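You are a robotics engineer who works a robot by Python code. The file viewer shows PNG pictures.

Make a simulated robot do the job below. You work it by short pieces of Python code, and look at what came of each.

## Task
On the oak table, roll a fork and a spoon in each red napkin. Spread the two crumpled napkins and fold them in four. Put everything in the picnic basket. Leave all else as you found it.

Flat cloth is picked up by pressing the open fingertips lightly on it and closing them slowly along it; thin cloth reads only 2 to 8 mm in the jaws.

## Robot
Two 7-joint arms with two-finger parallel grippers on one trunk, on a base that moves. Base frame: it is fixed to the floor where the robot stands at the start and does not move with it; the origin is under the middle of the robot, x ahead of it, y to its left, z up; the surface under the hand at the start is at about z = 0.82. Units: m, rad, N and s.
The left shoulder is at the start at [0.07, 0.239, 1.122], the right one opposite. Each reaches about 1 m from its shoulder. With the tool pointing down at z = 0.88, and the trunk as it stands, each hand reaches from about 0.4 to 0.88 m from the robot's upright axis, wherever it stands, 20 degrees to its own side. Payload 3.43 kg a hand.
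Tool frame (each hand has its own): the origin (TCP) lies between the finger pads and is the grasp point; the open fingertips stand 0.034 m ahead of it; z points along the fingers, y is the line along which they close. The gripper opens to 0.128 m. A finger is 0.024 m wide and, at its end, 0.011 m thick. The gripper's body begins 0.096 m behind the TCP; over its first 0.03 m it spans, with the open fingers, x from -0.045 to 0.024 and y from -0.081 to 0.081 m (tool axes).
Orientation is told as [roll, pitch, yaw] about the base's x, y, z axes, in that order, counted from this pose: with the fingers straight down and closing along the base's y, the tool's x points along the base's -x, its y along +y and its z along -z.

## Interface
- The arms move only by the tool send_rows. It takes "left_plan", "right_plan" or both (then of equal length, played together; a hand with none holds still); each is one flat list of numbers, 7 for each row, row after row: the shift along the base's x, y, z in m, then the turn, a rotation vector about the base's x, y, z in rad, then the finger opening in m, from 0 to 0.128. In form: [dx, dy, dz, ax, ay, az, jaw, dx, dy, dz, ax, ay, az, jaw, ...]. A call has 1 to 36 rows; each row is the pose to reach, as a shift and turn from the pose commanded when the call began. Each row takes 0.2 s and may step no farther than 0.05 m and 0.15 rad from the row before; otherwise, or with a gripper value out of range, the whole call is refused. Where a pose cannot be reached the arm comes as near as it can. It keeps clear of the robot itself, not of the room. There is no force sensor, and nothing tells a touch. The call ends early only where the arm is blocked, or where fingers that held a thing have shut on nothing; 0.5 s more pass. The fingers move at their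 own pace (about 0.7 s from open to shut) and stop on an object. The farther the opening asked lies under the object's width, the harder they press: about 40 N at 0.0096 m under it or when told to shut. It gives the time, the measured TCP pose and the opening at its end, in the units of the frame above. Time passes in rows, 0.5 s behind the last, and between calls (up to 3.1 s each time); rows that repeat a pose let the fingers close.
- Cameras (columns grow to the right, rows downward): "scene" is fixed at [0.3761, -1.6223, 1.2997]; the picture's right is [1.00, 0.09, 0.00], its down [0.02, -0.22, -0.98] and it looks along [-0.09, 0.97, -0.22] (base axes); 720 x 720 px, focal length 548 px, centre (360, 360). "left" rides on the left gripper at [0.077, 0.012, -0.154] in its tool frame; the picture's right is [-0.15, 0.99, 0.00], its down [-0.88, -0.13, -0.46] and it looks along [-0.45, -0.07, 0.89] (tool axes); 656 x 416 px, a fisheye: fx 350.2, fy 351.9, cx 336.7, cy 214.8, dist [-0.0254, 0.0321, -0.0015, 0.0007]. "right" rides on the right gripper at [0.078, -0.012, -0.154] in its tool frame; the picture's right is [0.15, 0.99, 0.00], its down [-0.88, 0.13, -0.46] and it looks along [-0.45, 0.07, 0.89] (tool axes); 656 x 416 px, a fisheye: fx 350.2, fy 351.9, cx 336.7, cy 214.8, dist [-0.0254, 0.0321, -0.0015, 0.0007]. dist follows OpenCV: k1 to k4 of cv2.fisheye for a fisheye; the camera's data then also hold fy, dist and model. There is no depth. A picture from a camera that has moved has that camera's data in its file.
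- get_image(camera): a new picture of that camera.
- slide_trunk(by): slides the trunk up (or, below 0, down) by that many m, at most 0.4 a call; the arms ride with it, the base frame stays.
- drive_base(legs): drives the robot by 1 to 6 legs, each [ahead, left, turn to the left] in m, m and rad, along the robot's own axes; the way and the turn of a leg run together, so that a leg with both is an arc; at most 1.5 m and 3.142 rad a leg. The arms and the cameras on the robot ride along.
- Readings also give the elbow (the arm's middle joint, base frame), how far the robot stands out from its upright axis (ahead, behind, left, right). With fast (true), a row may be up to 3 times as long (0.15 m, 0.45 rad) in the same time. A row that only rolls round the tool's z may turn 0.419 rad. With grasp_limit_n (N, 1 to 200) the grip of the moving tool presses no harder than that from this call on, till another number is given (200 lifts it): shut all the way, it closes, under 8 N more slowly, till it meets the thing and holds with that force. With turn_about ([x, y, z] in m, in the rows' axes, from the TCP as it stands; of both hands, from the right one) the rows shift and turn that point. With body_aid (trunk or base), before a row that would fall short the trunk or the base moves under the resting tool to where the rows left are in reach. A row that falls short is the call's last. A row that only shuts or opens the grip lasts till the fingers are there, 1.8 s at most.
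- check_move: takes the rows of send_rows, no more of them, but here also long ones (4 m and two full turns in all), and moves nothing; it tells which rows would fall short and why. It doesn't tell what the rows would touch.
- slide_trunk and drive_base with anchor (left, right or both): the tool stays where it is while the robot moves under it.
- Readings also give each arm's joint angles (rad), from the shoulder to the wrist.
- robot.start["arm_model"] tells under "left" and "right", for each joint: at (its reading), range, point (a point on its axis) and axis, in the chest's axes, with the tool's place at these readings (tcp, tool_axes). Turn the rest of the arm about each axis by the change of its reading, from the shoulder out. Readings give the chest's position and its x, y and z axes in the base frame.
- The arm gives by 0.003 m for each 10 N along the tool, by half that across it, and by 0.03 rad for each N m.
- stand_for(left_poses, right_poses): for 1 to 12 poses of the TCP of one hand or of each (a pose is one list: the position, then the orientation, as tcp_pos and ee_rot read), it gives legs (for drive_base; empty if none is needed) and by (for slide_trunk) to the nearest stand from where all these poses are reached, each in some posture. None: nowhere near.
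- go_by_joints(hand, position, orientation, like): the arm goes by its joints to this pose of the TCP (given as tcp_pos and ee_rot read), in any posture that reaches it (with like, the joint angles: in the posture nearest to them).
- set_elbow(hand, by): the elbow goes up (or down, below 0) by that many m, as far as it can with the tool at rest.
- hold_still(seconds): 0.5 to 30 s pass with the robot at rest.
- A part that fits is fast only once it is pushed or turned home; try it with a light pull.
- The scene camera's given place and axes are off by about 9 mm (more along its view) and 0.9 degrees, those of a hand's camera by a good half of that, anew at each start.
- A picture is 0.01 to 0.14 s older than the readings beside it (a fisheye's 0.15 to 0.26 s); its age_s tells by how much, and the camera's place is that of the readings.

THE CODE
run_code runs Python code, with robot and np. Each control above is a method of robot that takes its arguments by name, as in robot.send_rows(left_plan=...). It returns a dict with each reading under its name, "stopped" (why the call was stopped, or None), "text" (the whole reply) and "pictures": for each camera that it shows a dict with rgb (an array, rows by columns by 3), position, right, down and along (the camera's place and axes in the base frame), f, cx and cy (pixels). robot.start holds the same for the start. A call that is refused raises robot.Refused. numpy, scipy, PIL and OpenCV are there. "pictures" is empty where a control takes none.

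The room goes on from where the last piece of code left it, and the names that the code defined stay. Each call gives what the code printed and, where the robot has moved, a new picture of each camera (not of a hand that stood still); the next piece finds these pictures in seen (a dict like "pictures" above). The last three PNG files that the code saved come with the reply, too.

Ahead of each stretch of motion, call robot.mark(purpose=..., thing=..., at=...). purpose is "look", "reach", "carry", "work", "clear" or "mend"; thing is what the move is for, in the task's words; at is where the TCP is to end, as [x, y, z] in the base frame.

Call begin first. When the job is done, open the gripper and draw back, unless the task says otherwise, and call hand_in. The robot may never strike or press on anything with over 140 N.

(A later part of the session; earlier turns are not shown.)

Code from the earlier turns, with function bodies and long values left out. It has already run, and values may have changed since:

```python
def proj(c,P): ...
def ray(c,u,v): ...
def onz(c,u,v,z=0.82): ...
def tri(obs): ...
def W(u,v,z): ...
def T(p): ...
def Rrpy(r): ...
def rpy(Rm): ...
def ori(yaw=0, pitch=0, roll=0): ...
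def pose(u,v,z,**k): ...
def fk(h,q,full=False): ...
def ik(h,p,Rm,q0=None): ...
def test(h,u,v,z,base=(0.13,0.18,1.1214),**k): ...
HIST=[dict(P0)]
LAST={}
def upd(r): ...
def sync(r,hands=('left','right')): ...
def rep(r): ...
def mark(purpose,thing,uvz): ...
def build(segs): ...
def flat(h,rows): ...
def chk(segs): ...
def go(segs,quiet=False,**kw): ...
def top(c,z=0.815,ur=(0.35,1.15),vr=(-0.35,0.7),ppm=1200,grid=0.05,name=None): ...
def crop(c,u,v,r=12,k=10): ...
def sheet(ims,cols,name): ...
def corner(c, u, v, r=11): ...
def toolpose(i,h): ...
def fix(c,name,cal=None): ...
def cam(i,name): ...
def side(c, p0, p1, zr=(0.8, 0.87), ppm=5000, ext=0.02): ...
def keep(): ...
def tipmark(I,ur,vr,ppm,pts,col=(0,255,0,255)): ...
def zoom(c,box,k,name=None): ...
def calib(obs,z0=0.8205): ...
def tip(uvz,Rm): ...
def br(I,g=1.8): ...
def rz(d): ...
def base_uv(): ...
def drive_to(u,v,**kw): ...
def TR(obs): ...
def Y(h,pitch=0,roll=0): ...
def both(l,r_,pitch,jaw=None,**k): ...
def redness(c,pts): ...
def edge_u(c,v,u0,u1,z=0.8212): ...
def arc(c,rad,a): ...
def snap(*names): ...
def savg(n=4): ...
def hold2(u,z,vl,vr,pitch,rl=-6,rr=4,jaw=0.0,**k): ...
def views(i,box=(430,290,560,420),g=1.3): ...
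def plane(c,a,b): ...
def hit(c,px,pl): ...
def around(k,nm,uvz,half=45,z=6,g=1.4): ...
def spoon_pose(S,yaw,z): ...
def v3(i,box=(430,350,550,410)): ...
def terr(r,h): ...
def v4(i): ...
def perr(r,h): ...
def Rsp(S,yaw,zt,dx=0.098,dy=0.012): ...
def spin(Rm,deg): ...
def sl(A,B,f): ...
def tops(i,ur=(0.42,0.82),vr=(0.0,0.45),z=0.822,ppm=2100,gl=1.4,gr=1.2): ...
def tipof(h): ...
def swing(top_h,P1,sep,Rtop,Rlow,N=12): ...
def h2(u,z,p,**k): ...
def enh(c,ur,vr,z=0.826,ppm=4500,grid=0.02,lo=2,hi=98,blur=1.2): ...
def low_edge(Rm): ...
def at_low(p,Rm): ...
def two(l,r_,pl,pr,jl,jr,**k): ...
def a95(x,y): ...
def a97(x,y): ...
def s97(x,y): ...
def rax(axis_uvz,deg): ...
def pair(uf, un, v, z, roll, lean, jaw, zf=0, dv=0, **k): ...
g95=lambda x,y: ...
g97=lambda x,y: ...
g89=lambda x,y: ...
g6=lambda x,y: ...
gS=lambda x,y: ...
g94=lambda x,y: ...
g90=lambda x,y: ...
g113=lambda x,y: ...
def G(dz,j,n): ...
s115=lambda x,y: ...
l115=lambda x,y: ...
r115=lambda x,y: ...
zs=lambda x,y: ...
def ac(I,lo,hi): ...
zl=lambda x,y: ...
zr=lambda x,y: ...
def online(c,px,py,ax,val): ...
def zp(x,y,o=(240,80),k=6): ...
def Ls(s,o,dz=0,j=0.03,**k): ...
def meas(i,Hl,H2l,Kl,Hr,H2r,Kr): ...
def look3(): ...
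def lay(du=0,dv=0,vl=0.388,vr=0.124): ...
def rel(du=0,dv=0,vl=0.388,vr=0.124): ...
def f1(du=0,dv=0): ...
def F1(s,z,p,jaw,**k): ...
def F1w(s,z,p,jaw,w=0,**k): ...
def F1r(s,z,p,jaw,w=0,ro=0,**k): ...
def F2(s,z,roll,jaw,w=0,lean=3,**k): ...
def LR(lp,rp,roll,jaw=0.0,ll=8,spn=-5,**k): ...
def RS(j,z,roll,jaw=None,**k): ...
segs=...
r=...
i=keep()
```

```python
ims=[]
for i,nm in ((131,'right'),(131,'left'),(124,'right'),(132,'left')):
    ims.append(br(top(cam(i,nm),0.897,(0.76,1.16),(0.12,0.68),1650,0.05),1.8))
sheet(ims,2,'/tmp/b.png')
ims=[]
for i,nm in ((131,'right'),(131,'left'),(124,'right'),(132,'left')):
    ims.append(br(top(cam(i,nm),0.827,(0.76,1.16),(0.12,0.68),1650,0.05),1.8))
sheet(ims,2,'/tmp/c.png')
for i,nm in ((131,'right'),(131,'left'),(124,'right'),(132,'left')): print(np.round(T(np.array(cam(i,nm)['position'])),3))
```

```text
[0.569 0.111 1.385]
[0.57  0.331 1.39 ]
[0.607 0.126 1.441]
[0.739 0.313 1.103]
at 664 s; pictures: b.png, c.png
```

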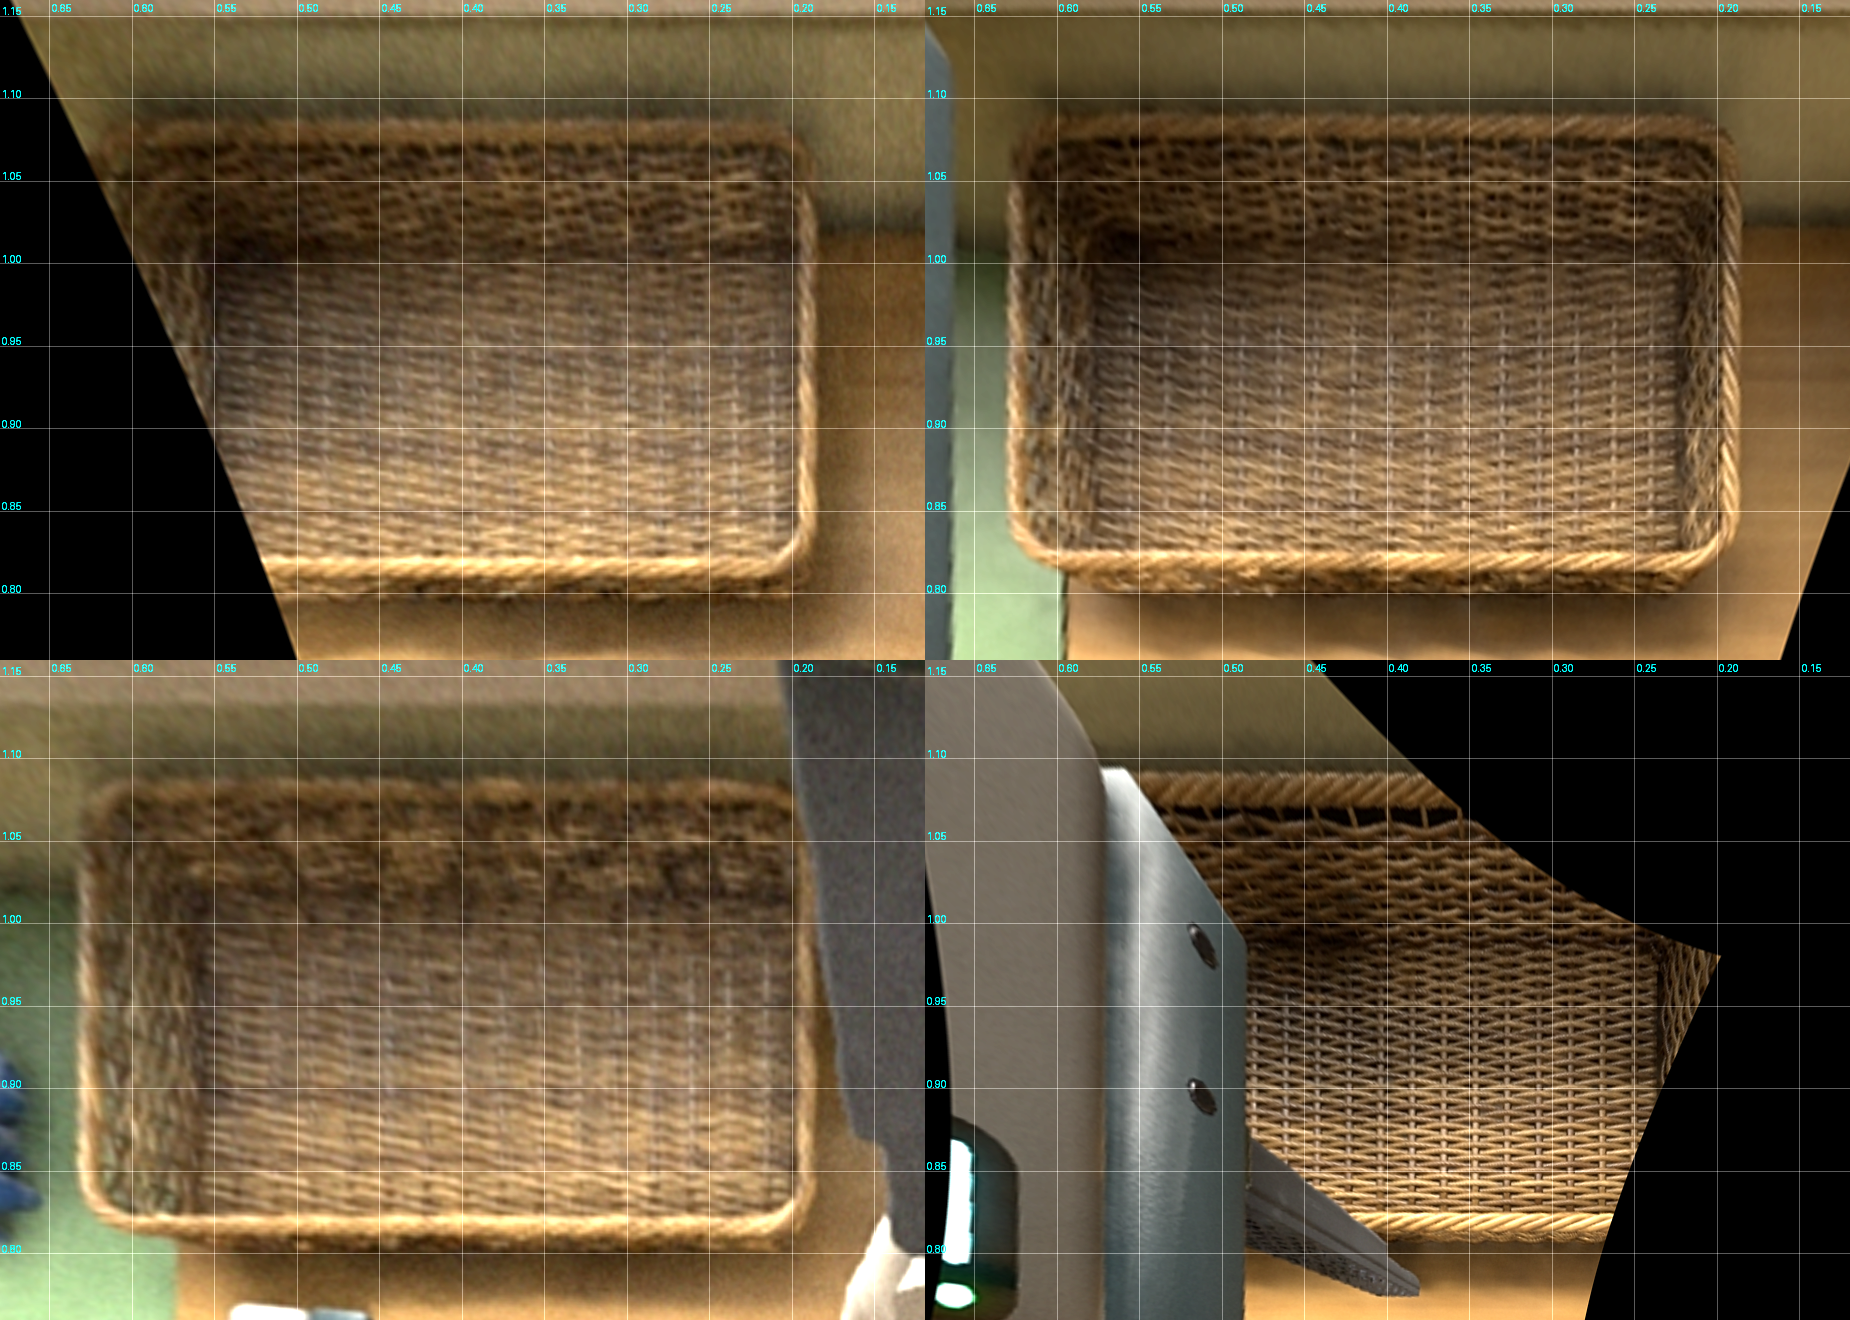

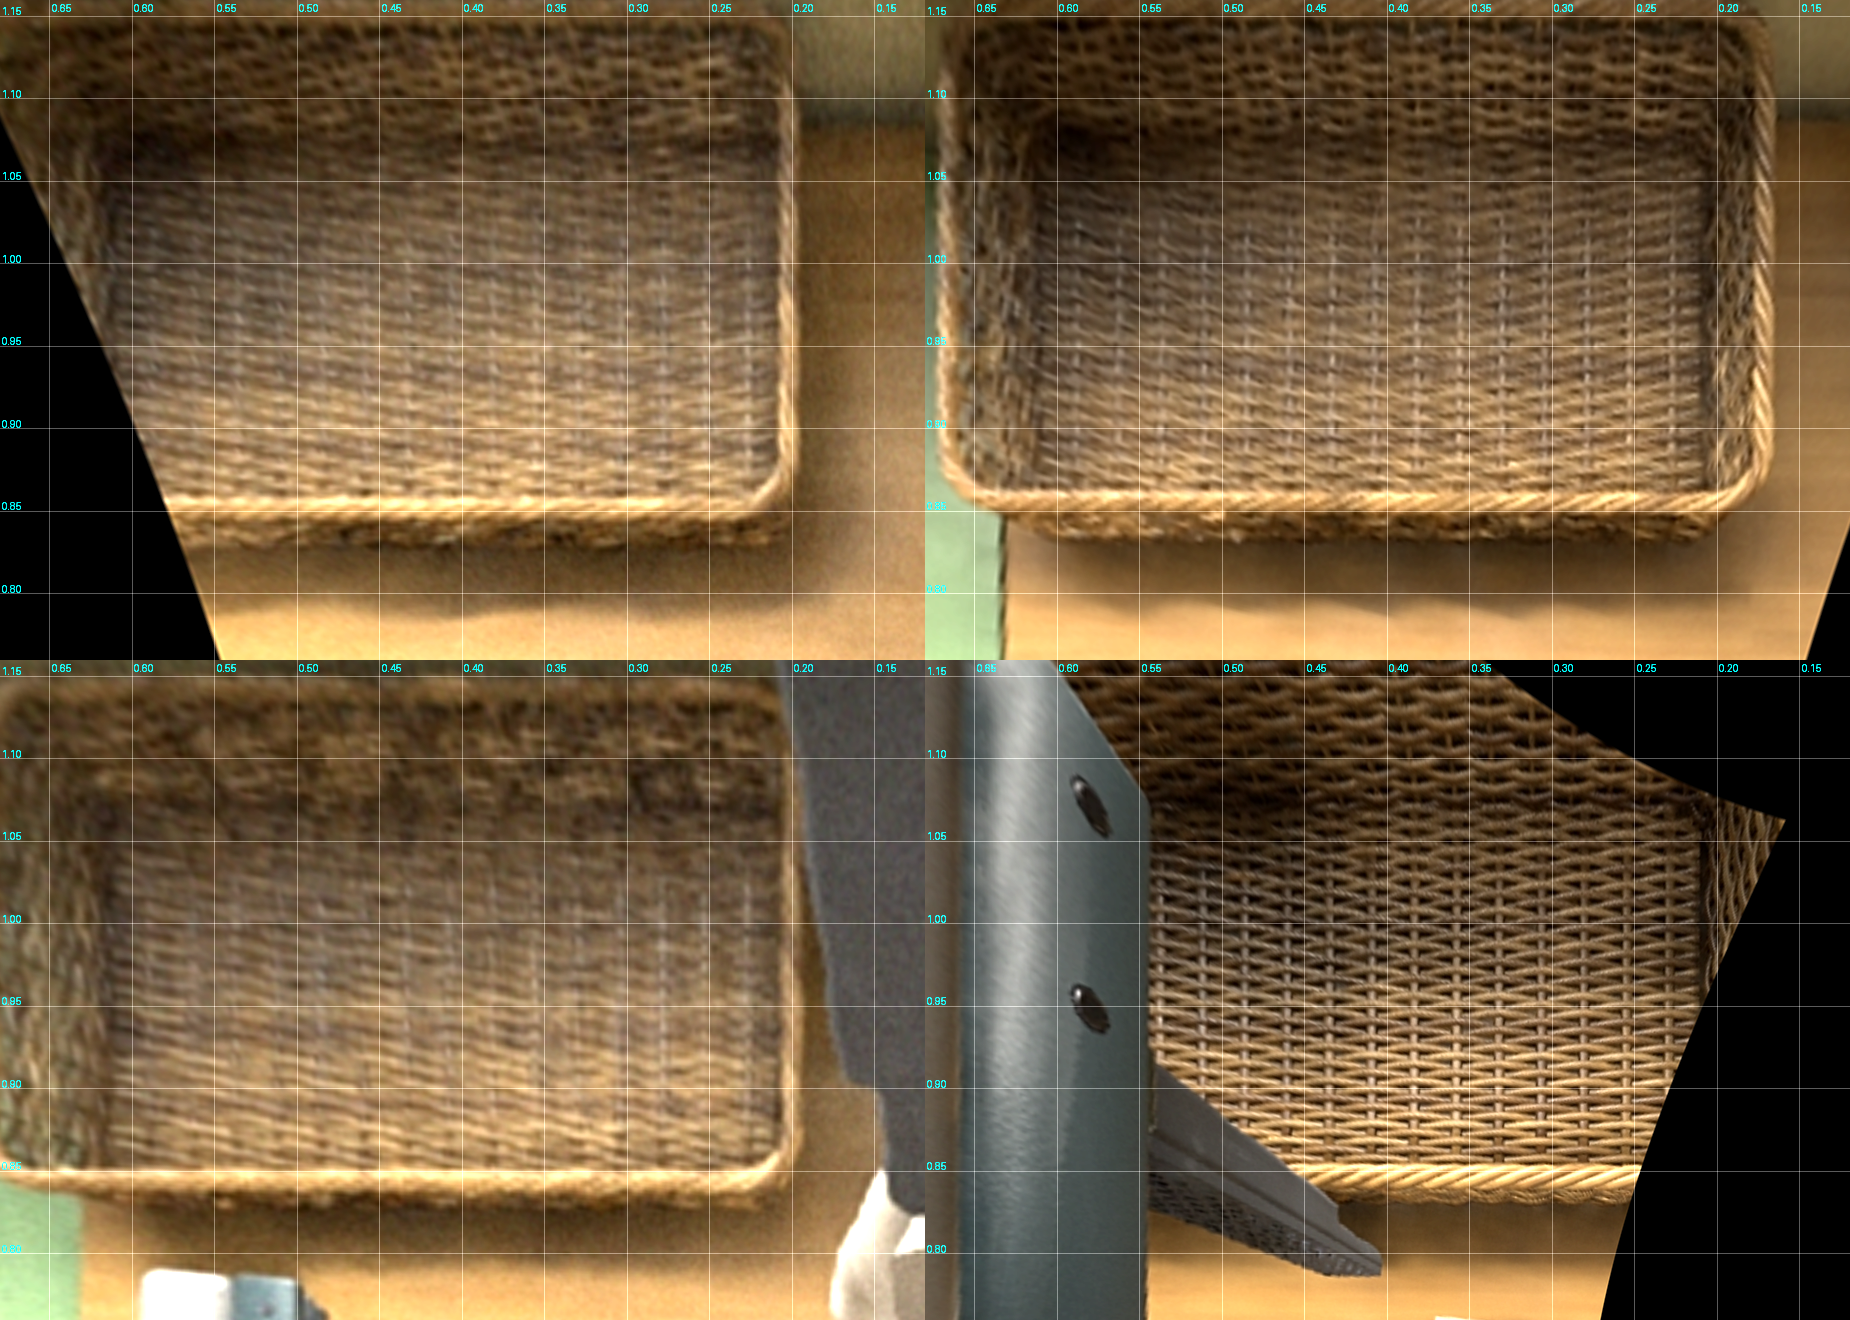

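```python
def PP(uf,un,v,z,roll,jaw,pf=3,pn=-3,dvf=0,sp=0,**k):
    a=spin(ori(yaw=180,pitch=pf,roll=roll),sp); b=spin(ori(yaw=0,pitch=pn,roll=roll),sp)
    return dict(left=(tip((uf,v+dvf,z),a),a,jaw),right=(tip((un,v,z),b),b,jaw),**k)
def laynap(v0,du=0,dv=0,uf=0.973,un=0.870):
    P=[(v0,1.04,0,0),(v0,0.945,4,0),(v0-0.03,0.915,10,0),(v0-0.085,0.868,20,0),(v0-0.13,0.842,28,0),(v0-0.15,0.845,16,0.028),(v0-0.185,0.868,0,0.026),(v0-0.17,0.95,0,0.04)]
    return [PP(uf+du,un+du,v+dv,z,ro,j,pf=-7,pn=-12,n=2) for v,z,ro,j in P]
b=base_uv()[0]
for bu,bv,v0 in ((0.15,0.45,0.585),(0.15,0.42,0.585),(0.15,0.42,0.435),(0.15,0.36,0.435)):
    print(bu,bv,v0); chk(laynap(v0,b[0]-bu,b[1]-bv))
for bu,bv in ((0.15,0.42),(0.13,0.42)):
    print('blue pick',bu,bv); du,dv=b[0]-bu,b[1]-bv
    chk([PP(0.665+du,0.559+du,0.47+dv,0.9,0,0.046,n=2),PP(0.665+du,0.559+du,0.47+dv,0.817,2,0.046,n=2),PP(0.665+du,0.559+du,0.494+dv,0.817,4,0,n=2),PP(0.665+du,0.559+du,0.57+dv,0.95,0,0,n=2),PP(0.665+du,0.559+du,0.57+dv,1.05,0,0,n=2)])
```

```text
0.15 0.45 0.585
21 rows: left hand would fall short: row 7, 8, 9, 10, 11, 12, 13, 14, 15, 16, 17, 18, 19, 20, 21 (row 7: the arm would meet the other arm; short by 0.016 m and 0.017 rad; no clear posture reaches the last pose from here; it does with the base 0.1 m ahead and 0.0 to the left; it does with the tool turned by [-0.07, -0.524, 0.0] rad about the base axes; with body_aid the robot looks for a place from which the rows are in reach)
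right hand would fall short: row 6, 7, 20, 21 (row 6: the arm would meet the other arm; short by 0.038 m and 0.017 rad; another posture of the arm reaches the last pose; with body_aid the robot looks for a place from which the rows are in reach)
0.15 0.42 0.585
21 rows: left hand would fall short: row 8, 9, 10, 11, 12, 13, 14, 15, 16, 17, 18, 19 (row 8: the arm would meet the other arm; short by 0.03 m and 0.017 rad; no clear posture reaches the last pose from here; it does with the base 0.1 m ahead and 0.0 to the left; it does with the tool turned by [-0.035, -0.262, 0.0] rad about the base axes; with body_aid the robot looks for a place from which the rows are in reach)
right hand would fall short: row 6, 7, 8, 19, 20, 21 (row 6: the arm would meet the other arm; short by 0.04 m and 0.017 rad; another posture of the arm reaches the last pose; with body_aid the robot looks for a place from which the rows are in reach)
0.15 0.42 0.435
21 rows: left hand would fall short: row 6, 10, 11, 12, 13, 14, 15, 16, 17, 18, 19, 20, 21 (row 6: the arm would meet the other arm; short by 0.021 m and 0.017 rad; no clear posture reaches the last pose from here; it does with the base 0.141 m ahead and -0.141 to the left; with body_aid the robot looks for a place from which the rows are in reach)
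right hand would fall short: row 6 (row 6: the arm would meet the other arm; short by 0.024 m and 0.017 rad; another posture of the arm reaches the last pose; with body_aid the robot looks for a place from which the rows are in reach)
0.15 0.36 0.435
21 rows: left hand would fall short: row 7, 8, 9, 10, 11, 12, 13, 14, 15, 16, 17, 18, 19, 20, 21 (row 7: the arm would meet the other arm; short by 0.03 m and 0.017 rad; no clear posture reaches the last pose from here; it does with the base 0.1 m ahead and 0.0 to the left; it does with the tool turned by [-0.07, -0.524, 0.0] rad about the base axes; with body_aid the robot looks for a place from which the rows are in reach)
right hand would fall short: row 6, 7 (row 6: the arm would meet the other arm; short by 0.031 m and 0.017 rad; another posture of the arm reaches the last pose; with body_aid the robot looks for a place from which the rows are in reach)
blue pick 0.15 0.42
14 rows: every row is in reach
blue pick 0.13 0.42
14 rows: every row is in reach
at 664 s; pictures: scene
```

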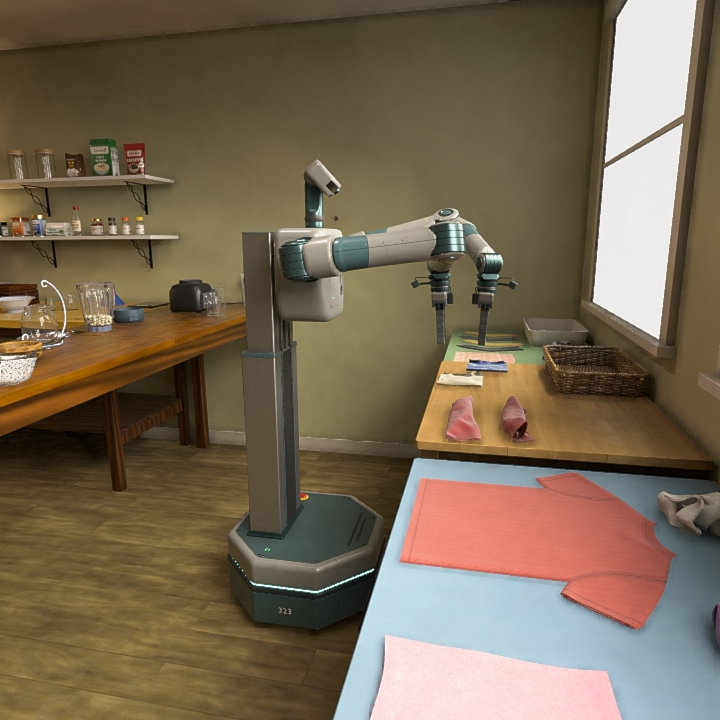

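```python
ims=[]
for i,nm,z in ((131,'right',0.24),(131,'left',0.24),(144,'right',0.0),(143,'right',0.0)):
    ims.append(br(top(cam(i,nm),z,(-0.2,0.7),(-0.45,0.85),700,0.1),2.2))
sheet(ims,2,'/tmp/b.png')
print([ (k,v) for k,v in LAST.items() if k not in ('pictures','text')])
print([j['range'] for j in robot.start['arm_model']['left']['joints']] if 'joints' in robot.start['arm_model']['left'] else robot.start['arm_model']['left'])
```

```text
[('stopped', None), ('clock', 664.1), ('left_tcp_pos', [0.6262, 0.2614, 0.9843]), ('left_ee_rot', [-0.002, -0.052, 2.998]), ('left_grip_width', 0.0505), ('left_joint angles', [1.89, 0.335, -2.115, 1.639, -1.223, 1.157, 1.105]), ('left_elbow', [0.51, 0.545, 1.357]), ('right_tcp_pos', [0.4888, 0.2871, 0.984]), ('right_ee_rot', [0.003, -0.054, -0.141]), ('right_grip_width', 0.0502), ('right_joint angles', [1.712, 0.061, -1.778, 1.871, -1.552, 1.349, -1.316]), ('right_elbow', [0.471, -0.042, 1.297]), ('trunk travel left (down, up)', [-0.723, 0.217]), ('robot x, y, heading', [0.0077, 0.2471, -0.116]), ('stands out', [0.72, 0.3, 0.44, 0.31]), ('chest position', [0.0106, 0.247, 1.2424]), ('chest axes', [[0.9934, -0.115, -0.0046], [0.115, 0.9934, -0.0007], [0.0046, 0.0002, 1.0]]), ('arm_model', {'left': {'at': [1.84987, 0.75084, -1.58999, 1.6804, -1.35106, 1.71583, -2.1965], 'range': [[-1.15192, 2.96706], [-0.40143, 2.56563], [-2.56563, 2.56563], [0.03491, 2.51327], [-2.86234, 2.86234], [-2.00713, 2.00713], [-3.00197, 3.00197]], 'point': [[0.0649, 0.163, 0.0007], [0.0649, 0.2392, 0.0007], [0.1551, 0.3269, 0.027], [0.3871, 0.5076, 0.094], [0.4747, 0.4408, 0.1173], [0.6073, 0.2574, 0.1514], [0.6078, 0.2574, 0.0964]], 'axis': [[0.0, -1.0, -0.0002], [-0.2798, -0.0002, 0.9601], [-0.7019, -0.6822, -0.2047], [0.2672, 0.0143, -0.9635], [-0.5796,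 0.8012, -0.1488], [0.8096, 0.5869, 0.007], [-0.0083, -0.0005, 1.0]], 'slides': [False, False, False, False, False, False, False], 'tcp': [0.6093, 0.2575, -0.0846], 'tool_axes': [[-1.0, -0.0015, -0.0083], [-0.0015, 1.0, 0.0005], [0.0083, 0.0005, -1.0]]}, 'right': {'at': [1.76296, 0.62622, -1.54305, 1.62054, -1.40883, 1.70274, -2.13332], 'range': [[-1.15192, 2.96706], [-0.40143, 2.56563], [-2.56563, 2.56563], [0.03491, 2.51327], [-2.86234, 2.86234], [-2.00713, 2.00713], [-3.00197, 3.00197]], 'point': [[0.0649, -0.1635, 0.0006], [0.0649, -0.2397, 0.0006], [0.167, -0.315, 0.0209], [0.4239, -0.4644, 0.073], [0.5077, -0.3919, 0.0928], [0.6287, -0.2001, 0.1235], [0.6291, -0.2001, 0.0685]], 'axis': [[0.0, -1.0, -0.0002], [0.1955, 0.0002, -0.9807], [0.7946, -0.5861, 0.1583], [-0.2113, -0.0227, 0.9771], [0.529, 0.838, 0.1338], [-0.8452, 0.5344, -0.0054], [0.0058, -0.001, -1.0]], 'slides': [False, False, False, False, False, False, False], 'tcp': [0.6301, -0.2003, -0.1125], 'tool_axes': [[-1.0, 0.0013, -0.0058], [0.0013, 1.0, -0.0009], [0.0058, -0.001, -1.0]]}}), ("left joints allow a turn about the tool's z of", [4.014, -2.094]), ("right joints allow a turn about the tool's z of", [4.363, -1.571]), ('stopped in row 6 (right hand)', 'the held thing left the tool; the commanded pose is now the measured one'), ('left hand out of reach, approached as far as the arm can', 'row 12 (row 12: the arm is stretched; short by 0.005 m and 0.0 rad)'), ('stopped in row 12 (left hand)', 'the held thing left the tool; the commanded pose is now the measured one')]
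{'at': [1.84987, 0.75084, -1.58999, 1.6804, -1.35106, 1.71583, -2.1965], 'range': [[-1.15192, 2.96706], [-0.40143, 2.56563], [-2.56563, 2.56563], [0.03491, 2.51327], [-2.86234, 2.86234], [-2.00713, 2.00713], [-3.00197, 3.00197]], 'point': [[0.0649, 0.163, 0.0007], [0.0649, 0.2392, 0.0007], [0.1551, 0.3269, 0.027], [0.3871, 0.5076, 0.094], [0.4747, 0.4408, 0.1173], [0.6073, 0.2574, 0.1514], [0.6078, 0.2574, 0.0964]], 'axis': [[0.0, -1.0, -0.0002], [-0.2798, -0.0002, 0.9601], [-0.7019, -0.6822, -0.2047], [0.2672, 0.0143, -0.9635], [-0.5796, 0.8012, -0.1488], [0.8096, 0.5869, 0.007], [-0.0083, -0.0005, 1.0]], 'slides': [False, False, False, False, False, False, False], 'tcp': [0.6093, 0.2575, -0.0846], 'tool_axes': [[-1.0, -0.0015, -0.0083], [-0.0015, 1.0, 0.0005], [0.0083, 0.0005, -1.0]]}
at 664 s; pictures: b.png
```

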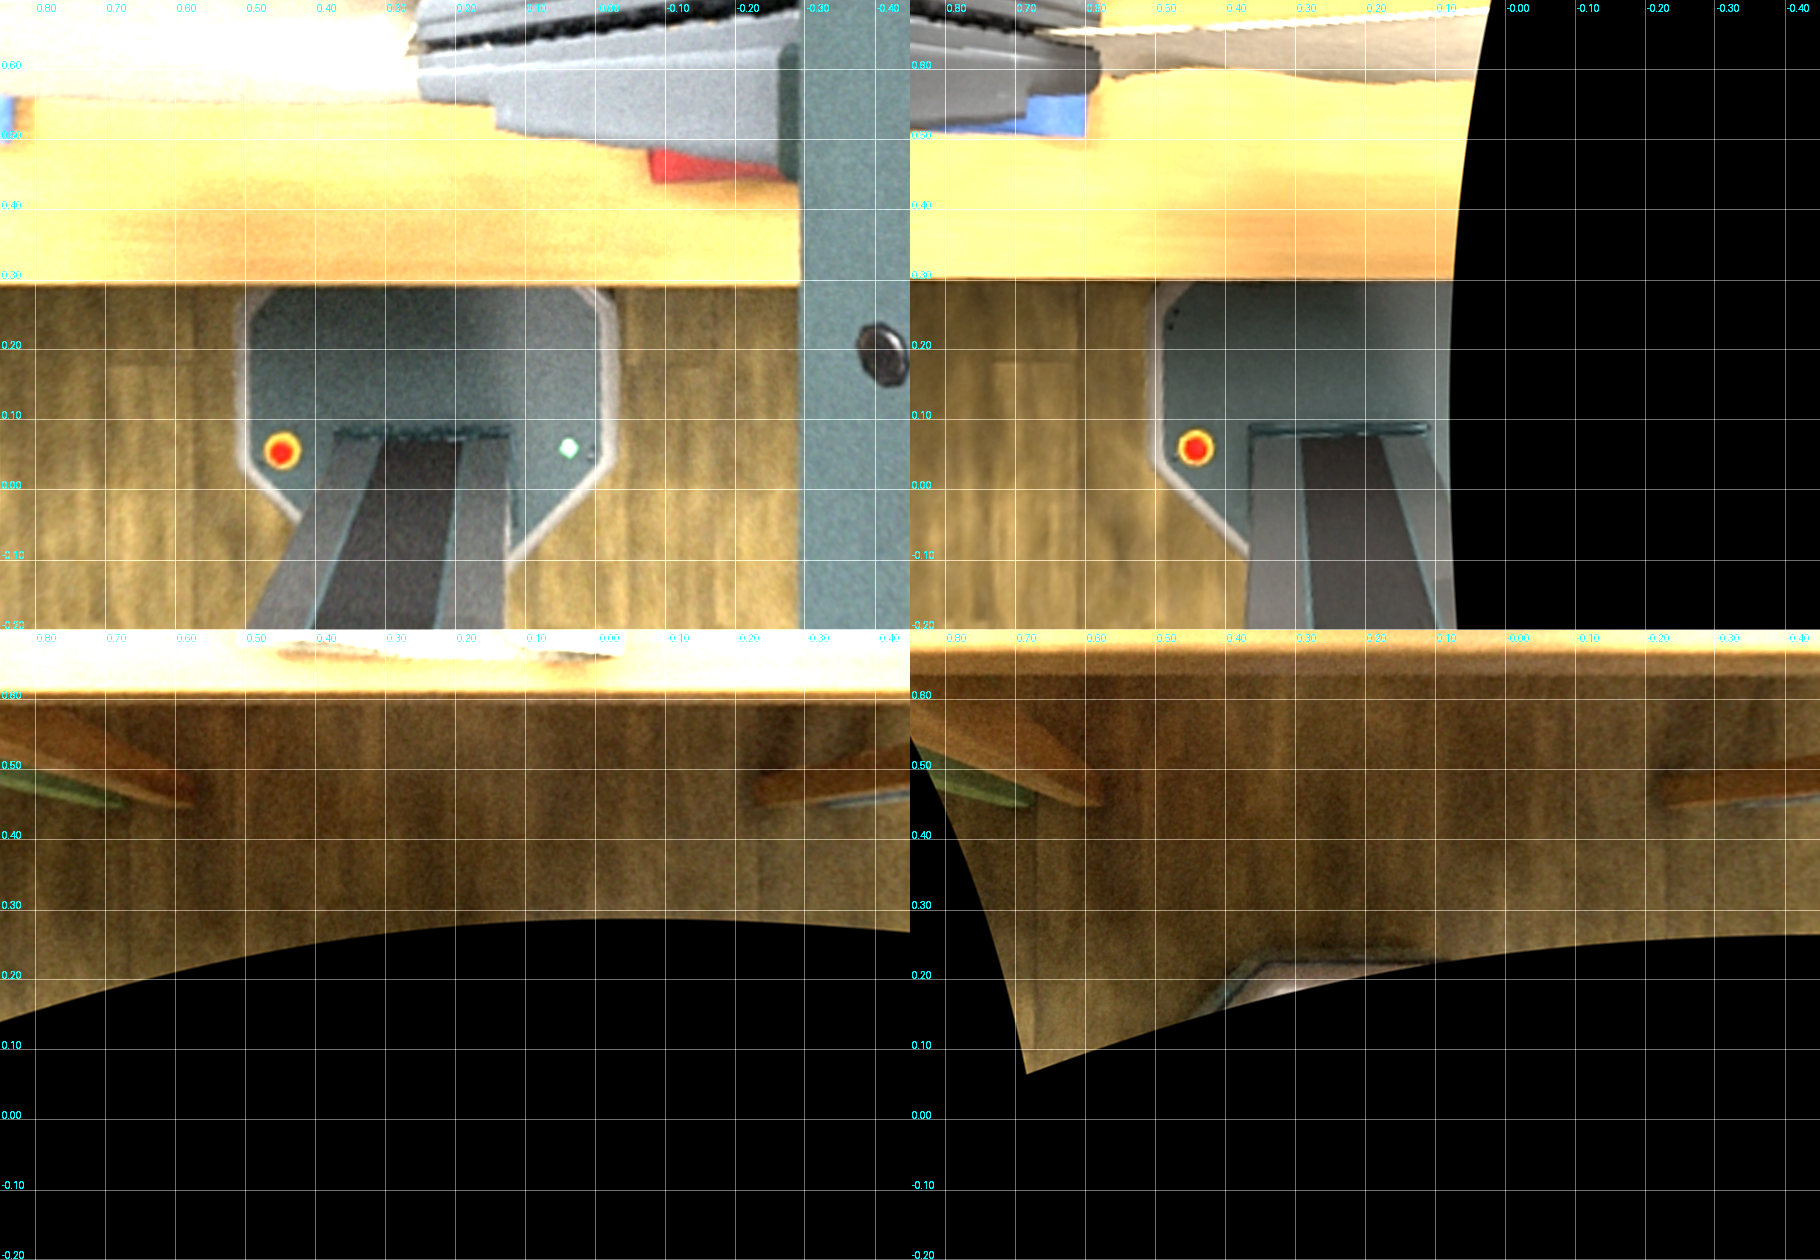

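```python
b=base_uv()[0]
for bu,bv in ((0.30,0.25),(0.34,0.25),(0.38,0.25)):
    for v0 in (0.585,0.435):
        print(bu,bv,v0); chk(laynap(v0,b[0]-bu,b[1]-bv))
for bu,bv in ((0.10,0.25),(0.05,0.25)):
    print('blue pick',bu,bv); du,dv=b[0]-bu,b[1]-bv
    chk([PP(0.665+du,0.559+du,0.47+dv,0.9,0,0.046,n=2),PP(0.665+du,0.559+du,0.47+dv,0.817,2,0.046,n=2),PP(0.665+du,0.559+du,0.494+dv,0.817,4,0,n=2),PP(0.665+du,0.559+du,0.57+dv,0.95,0,0,n=2),PP(0.665+du,0.559+du,0.57+dv,1.05,0,0,n=2)])
```

```text
0.3 0.25 0.585
21 rows: right hand would fall short: row 6, 7, 8, 9 (row 6: joint 2 at its end (1 is at the shoulder); short by 0.041 m and 0.017 rad; another posture of the arm reaches the last pose; with body_aid the robot looks for a place from which the rows are in reach)
0.3 0.25 0.435
19 rows: every row is in reach
0.34 0.25 0.585
21 rows: right hand would fall short: row 6, 7, 8, 9 (row 6: joint 2 at its end (1 is at the shoulder); short by 0.035 m and 0.017 rad; another posture of the arm reaches the last pose; with body_aid the robot looks for a place from which the rows are in reach)
0.34 0.25 0.435
18 rows: every row is in reach
0.38 0.25 0.585
21 rows: right hand would fall short: row 6, 7, 8, 9 (row 6: joint 2 at its end (1 is at the shoulder); short by 0.033 m and 0.017 rad; another posture of the arm reaches the last pose; with body_aid the robot looks for a place from which the rows are in reach)
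0.38 0.25 0.435
18 rows: every row is in reach
blue pick 0.1 0.25
15 rows: right hand would fall short: row 12, 13, 14, 15 (row 12: joint 2 at its end (1 is at the shoulder); short by 0.025 m and 0.017 rad; no clear posture reaches the last pose from here; it does with the base 0.0 m ahead and 0.1 to the left; it does with the tool turned by [0.524, -0.07, 0.035] rad about the base axes; with body_aid the robot looks for a place from which the rows are in reach)
blue pick 0.05 0.25
15 rows: right hand would fall short: row 12, 13, 14, 15 (row 12: joint 2 at its end (1 is at the shoulder); short by 0.031 m and 0.017 rad; no clear posture reaches the last pose from here; it does with the base 0.071 m ahead and 0.071 to the left; it does with the tool turned by [0.314, -0.419, 0.017] rad about the base axes; with body_aid the robot looks for a place from which the rows are in reach)
at 664 s; pictures: scene
```

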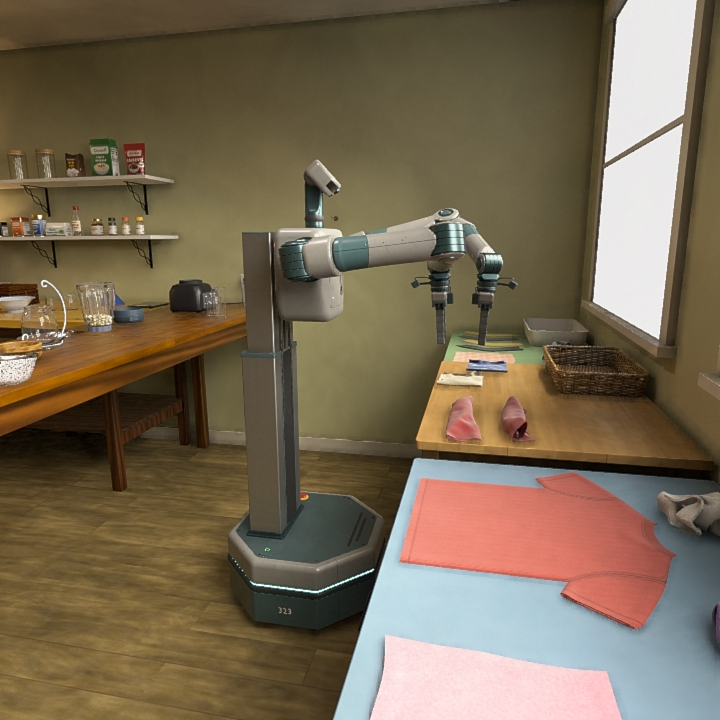

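```python
e=0.239
def GP(j,z,roll,**k): return PP(0.570,0.467,e+0.034-j/2,z,roll,j,dvf=-0.001,pf=2.5,pn=-2.5,**k)
segs=[GP(0.046,0.86,2,n=4),GP(0.046,0.8168,2.2,n=3),GP(0.030,0.8168,2.5,n=3),GP(0.015,0.8168,3.2,n=3),GP(0,0.8168,4,n=3),GP(0,0.8168,4,n=1),
      PP(0.570,0.467,e+0.038,0.845,3,0,n=2),PP(0.570,0.467,e+0.052,0.875,3,0,n=2)]
r=chk(segs)
if 'every row' in r['text']:
    mark('reach','grey napkin, closed edge',tip((0.57,e+0.034,0.817),ori(yaw=180)))
    r=go(segs,grasp_limit_n=25)
```

```text
21 rows: every row is in reach
t 669.2 stopped: None
left uvz [0.5698 0.2884 0.9093] err mm [-2.  -0.8  0.4] rot err [-0.001  0.007  0.001] jaw 0.003 q [ 1.78  0.19 -2.16  1.59 -1.31  1.09  1.25]
right uvz [0.4649 0.29   0.9094] err mm [-0.3  0.8  0.5] rot err [ 0.004  0.001 -0.001] jaw 0.0036 q [ 1.59  0.21 -1.87  1.94 -1.73  1.24 -1.37]
at 669 s; pictures: scene, right, left
```

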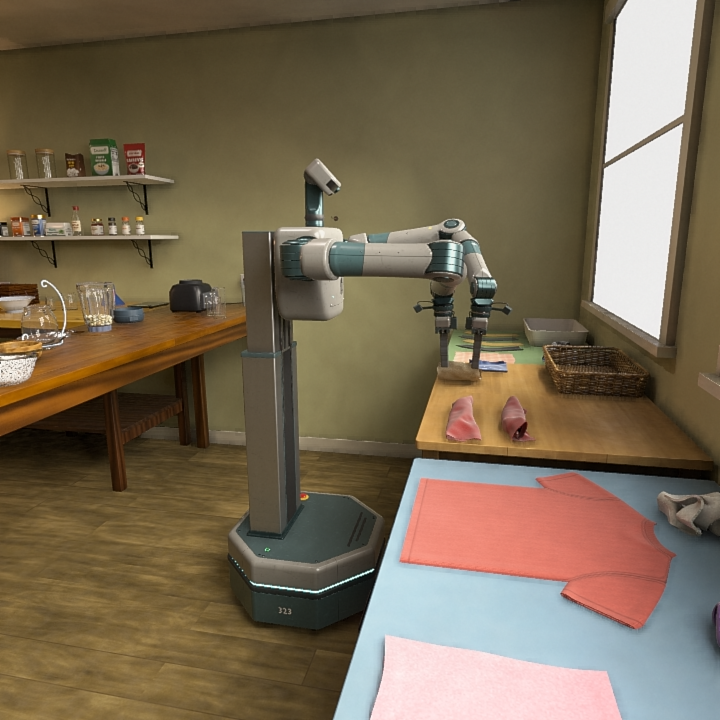

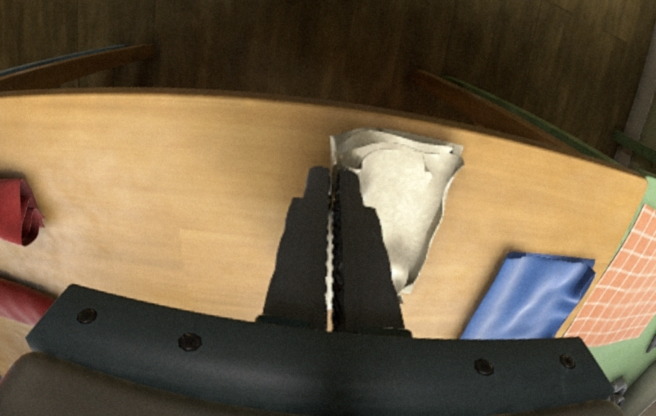

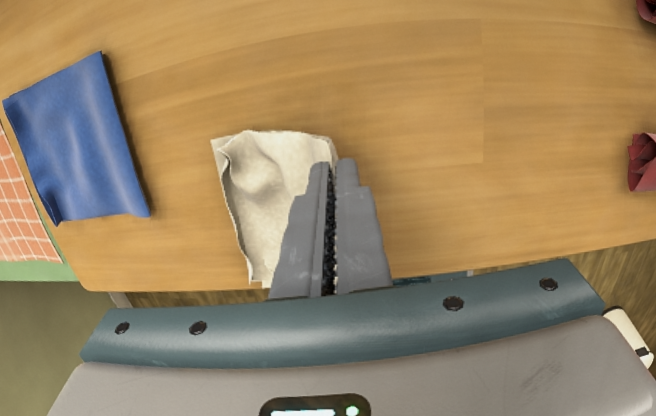

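```python
snap('left','right','scene'); i=keep(); print(i)
sheet([br(zoom(HIST[i]['left'],(180,100,420,330),4),1.1),br(zoom(HIST[i]['right'],(270,100,510,330),4),1.0)],2,'/tmp/c.png')
br(zoom(HIST[i]['scene'],(425,345,505,400),15),1.2).save('/tmp/e.png')
```

```text
145
at 669 s; pictures: c.png, e.png
```

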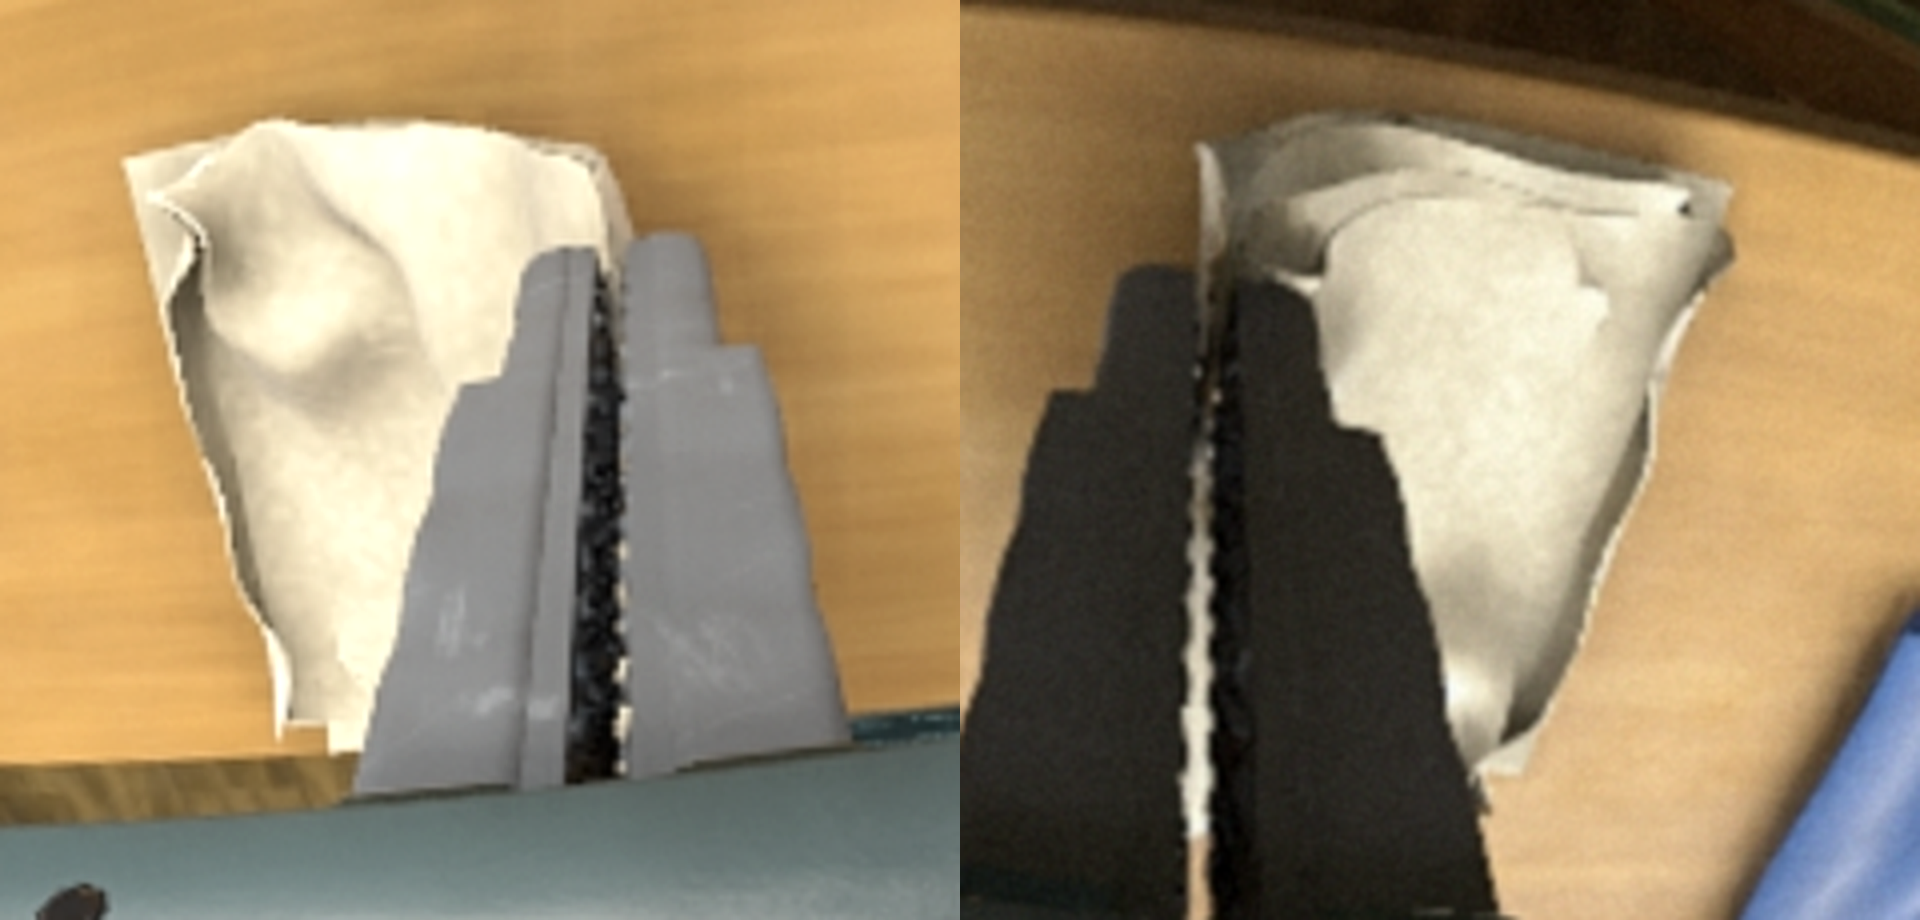

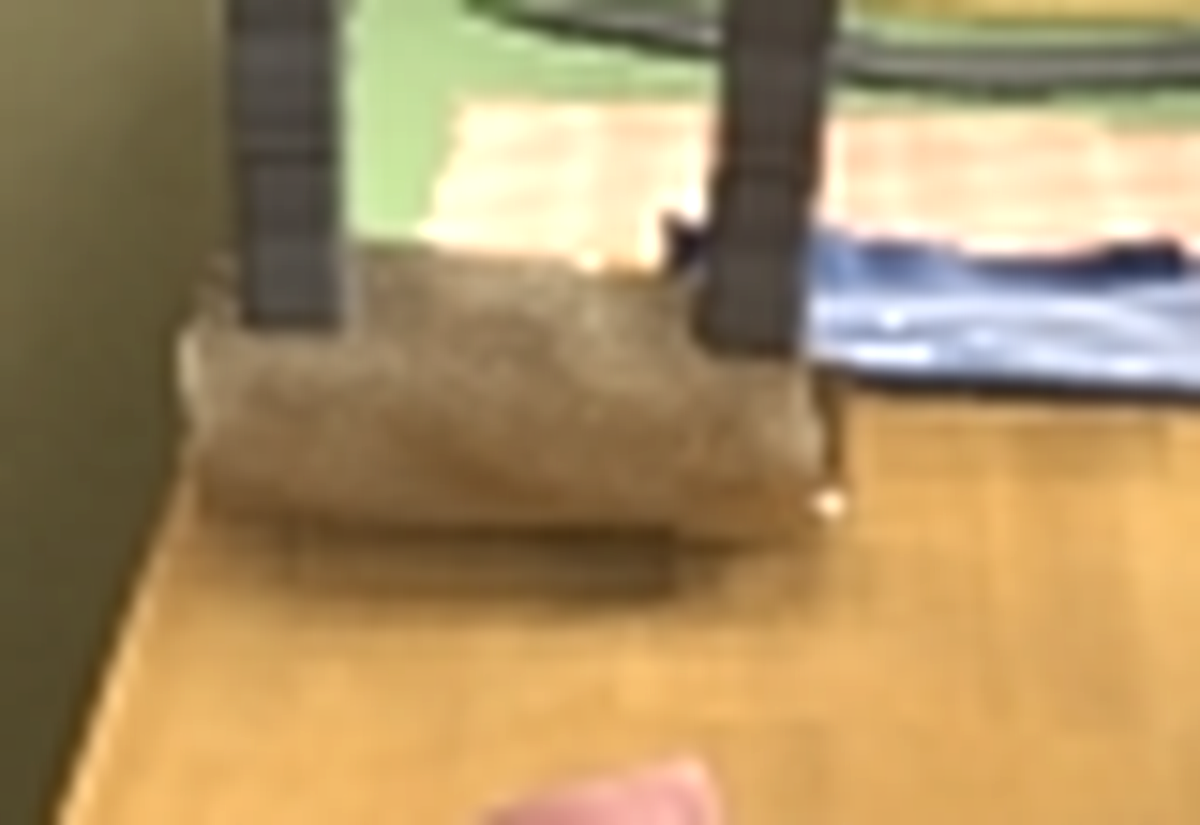

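```python
segs=[PP(0.570,0.467,0.325,0.922,4,0,n=2),PP(0.572,0.469,0.35,0.962,6,0,n=2),PP(0.59,0.487,0.385,1.055,10,0,pf=1,pn=-4,n=4)]
r=chk(segs)
if 'every row' in r['text']:
    mark('carry','grey napkin to the basket',tip((0.973,0.458,0.842),ori(yaw=180,roll=28)))
    r=go(segs,grasp_limit_n=25)
```

```text
8 rows: every row is in reach
t 671.5 stopped: None
left uvz [0.5886 0.3789 1.0887] err mm [-2.  -0.2  0.2] rot err [-0.001  0.004  0.002] jaw 0.003 q [ 2.07  0.34 -2.12  1.64 -1.16  1.38  1.1 ]
right uvz [0.484  0.3808 1.0886] err mm [-0.6  1.7  0.2] rot err [ 0.001 -0.001  0.006] jaw 0.0036 q [ 1.79  0.1  -1.61  1.78 -1.46  1.34 -1.45]
at 672 s; pictures: scene, right, left
```

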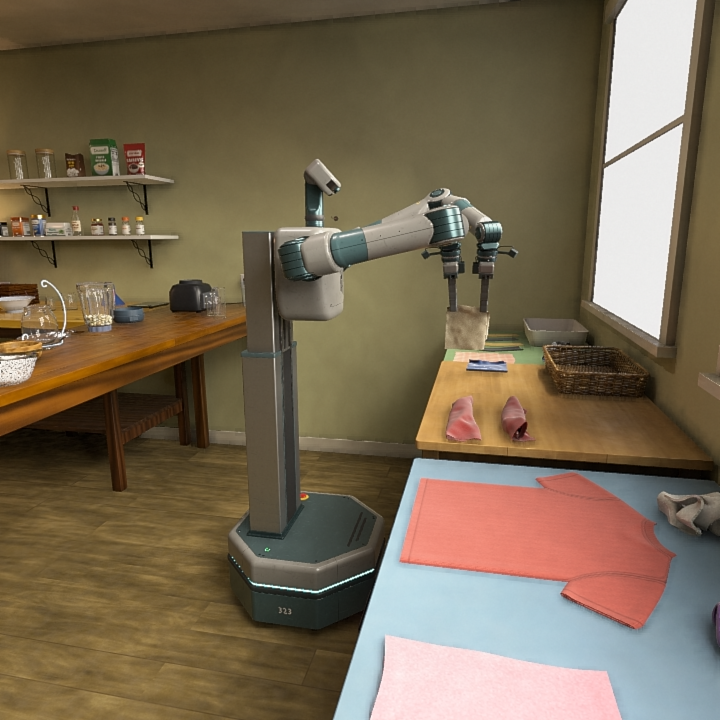

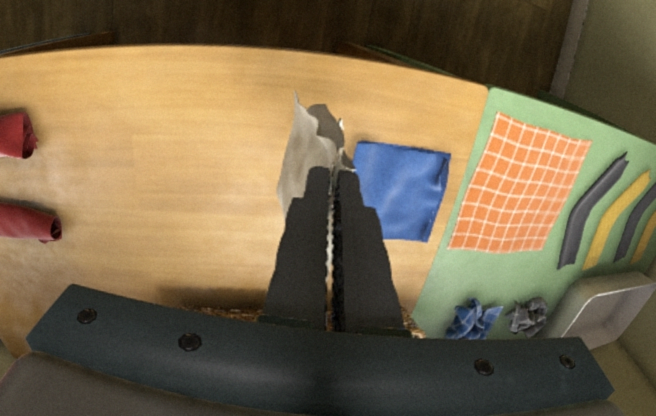

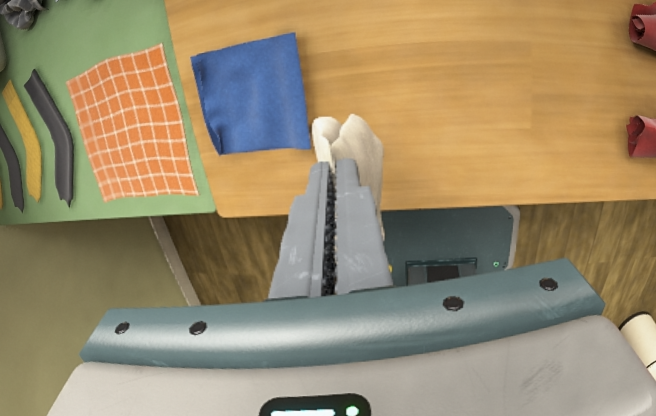

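```python
snap('left','right','scene'); i=keep(); print(i)
sheet([br(zoom(HIST[i]['left'],(220,60,420,260),4.5),1.2),br(zoom(HIST[i]['right'],(250,60,450,260),4.5),1.2)],2,'/tmp/c.png')
br(zoom(HIST[i]['scene'],(425,295,505,385),12),1.3).save('/tmp/e.png')
```

```text
146
at 673 s; pictures: c.png, e.png
```

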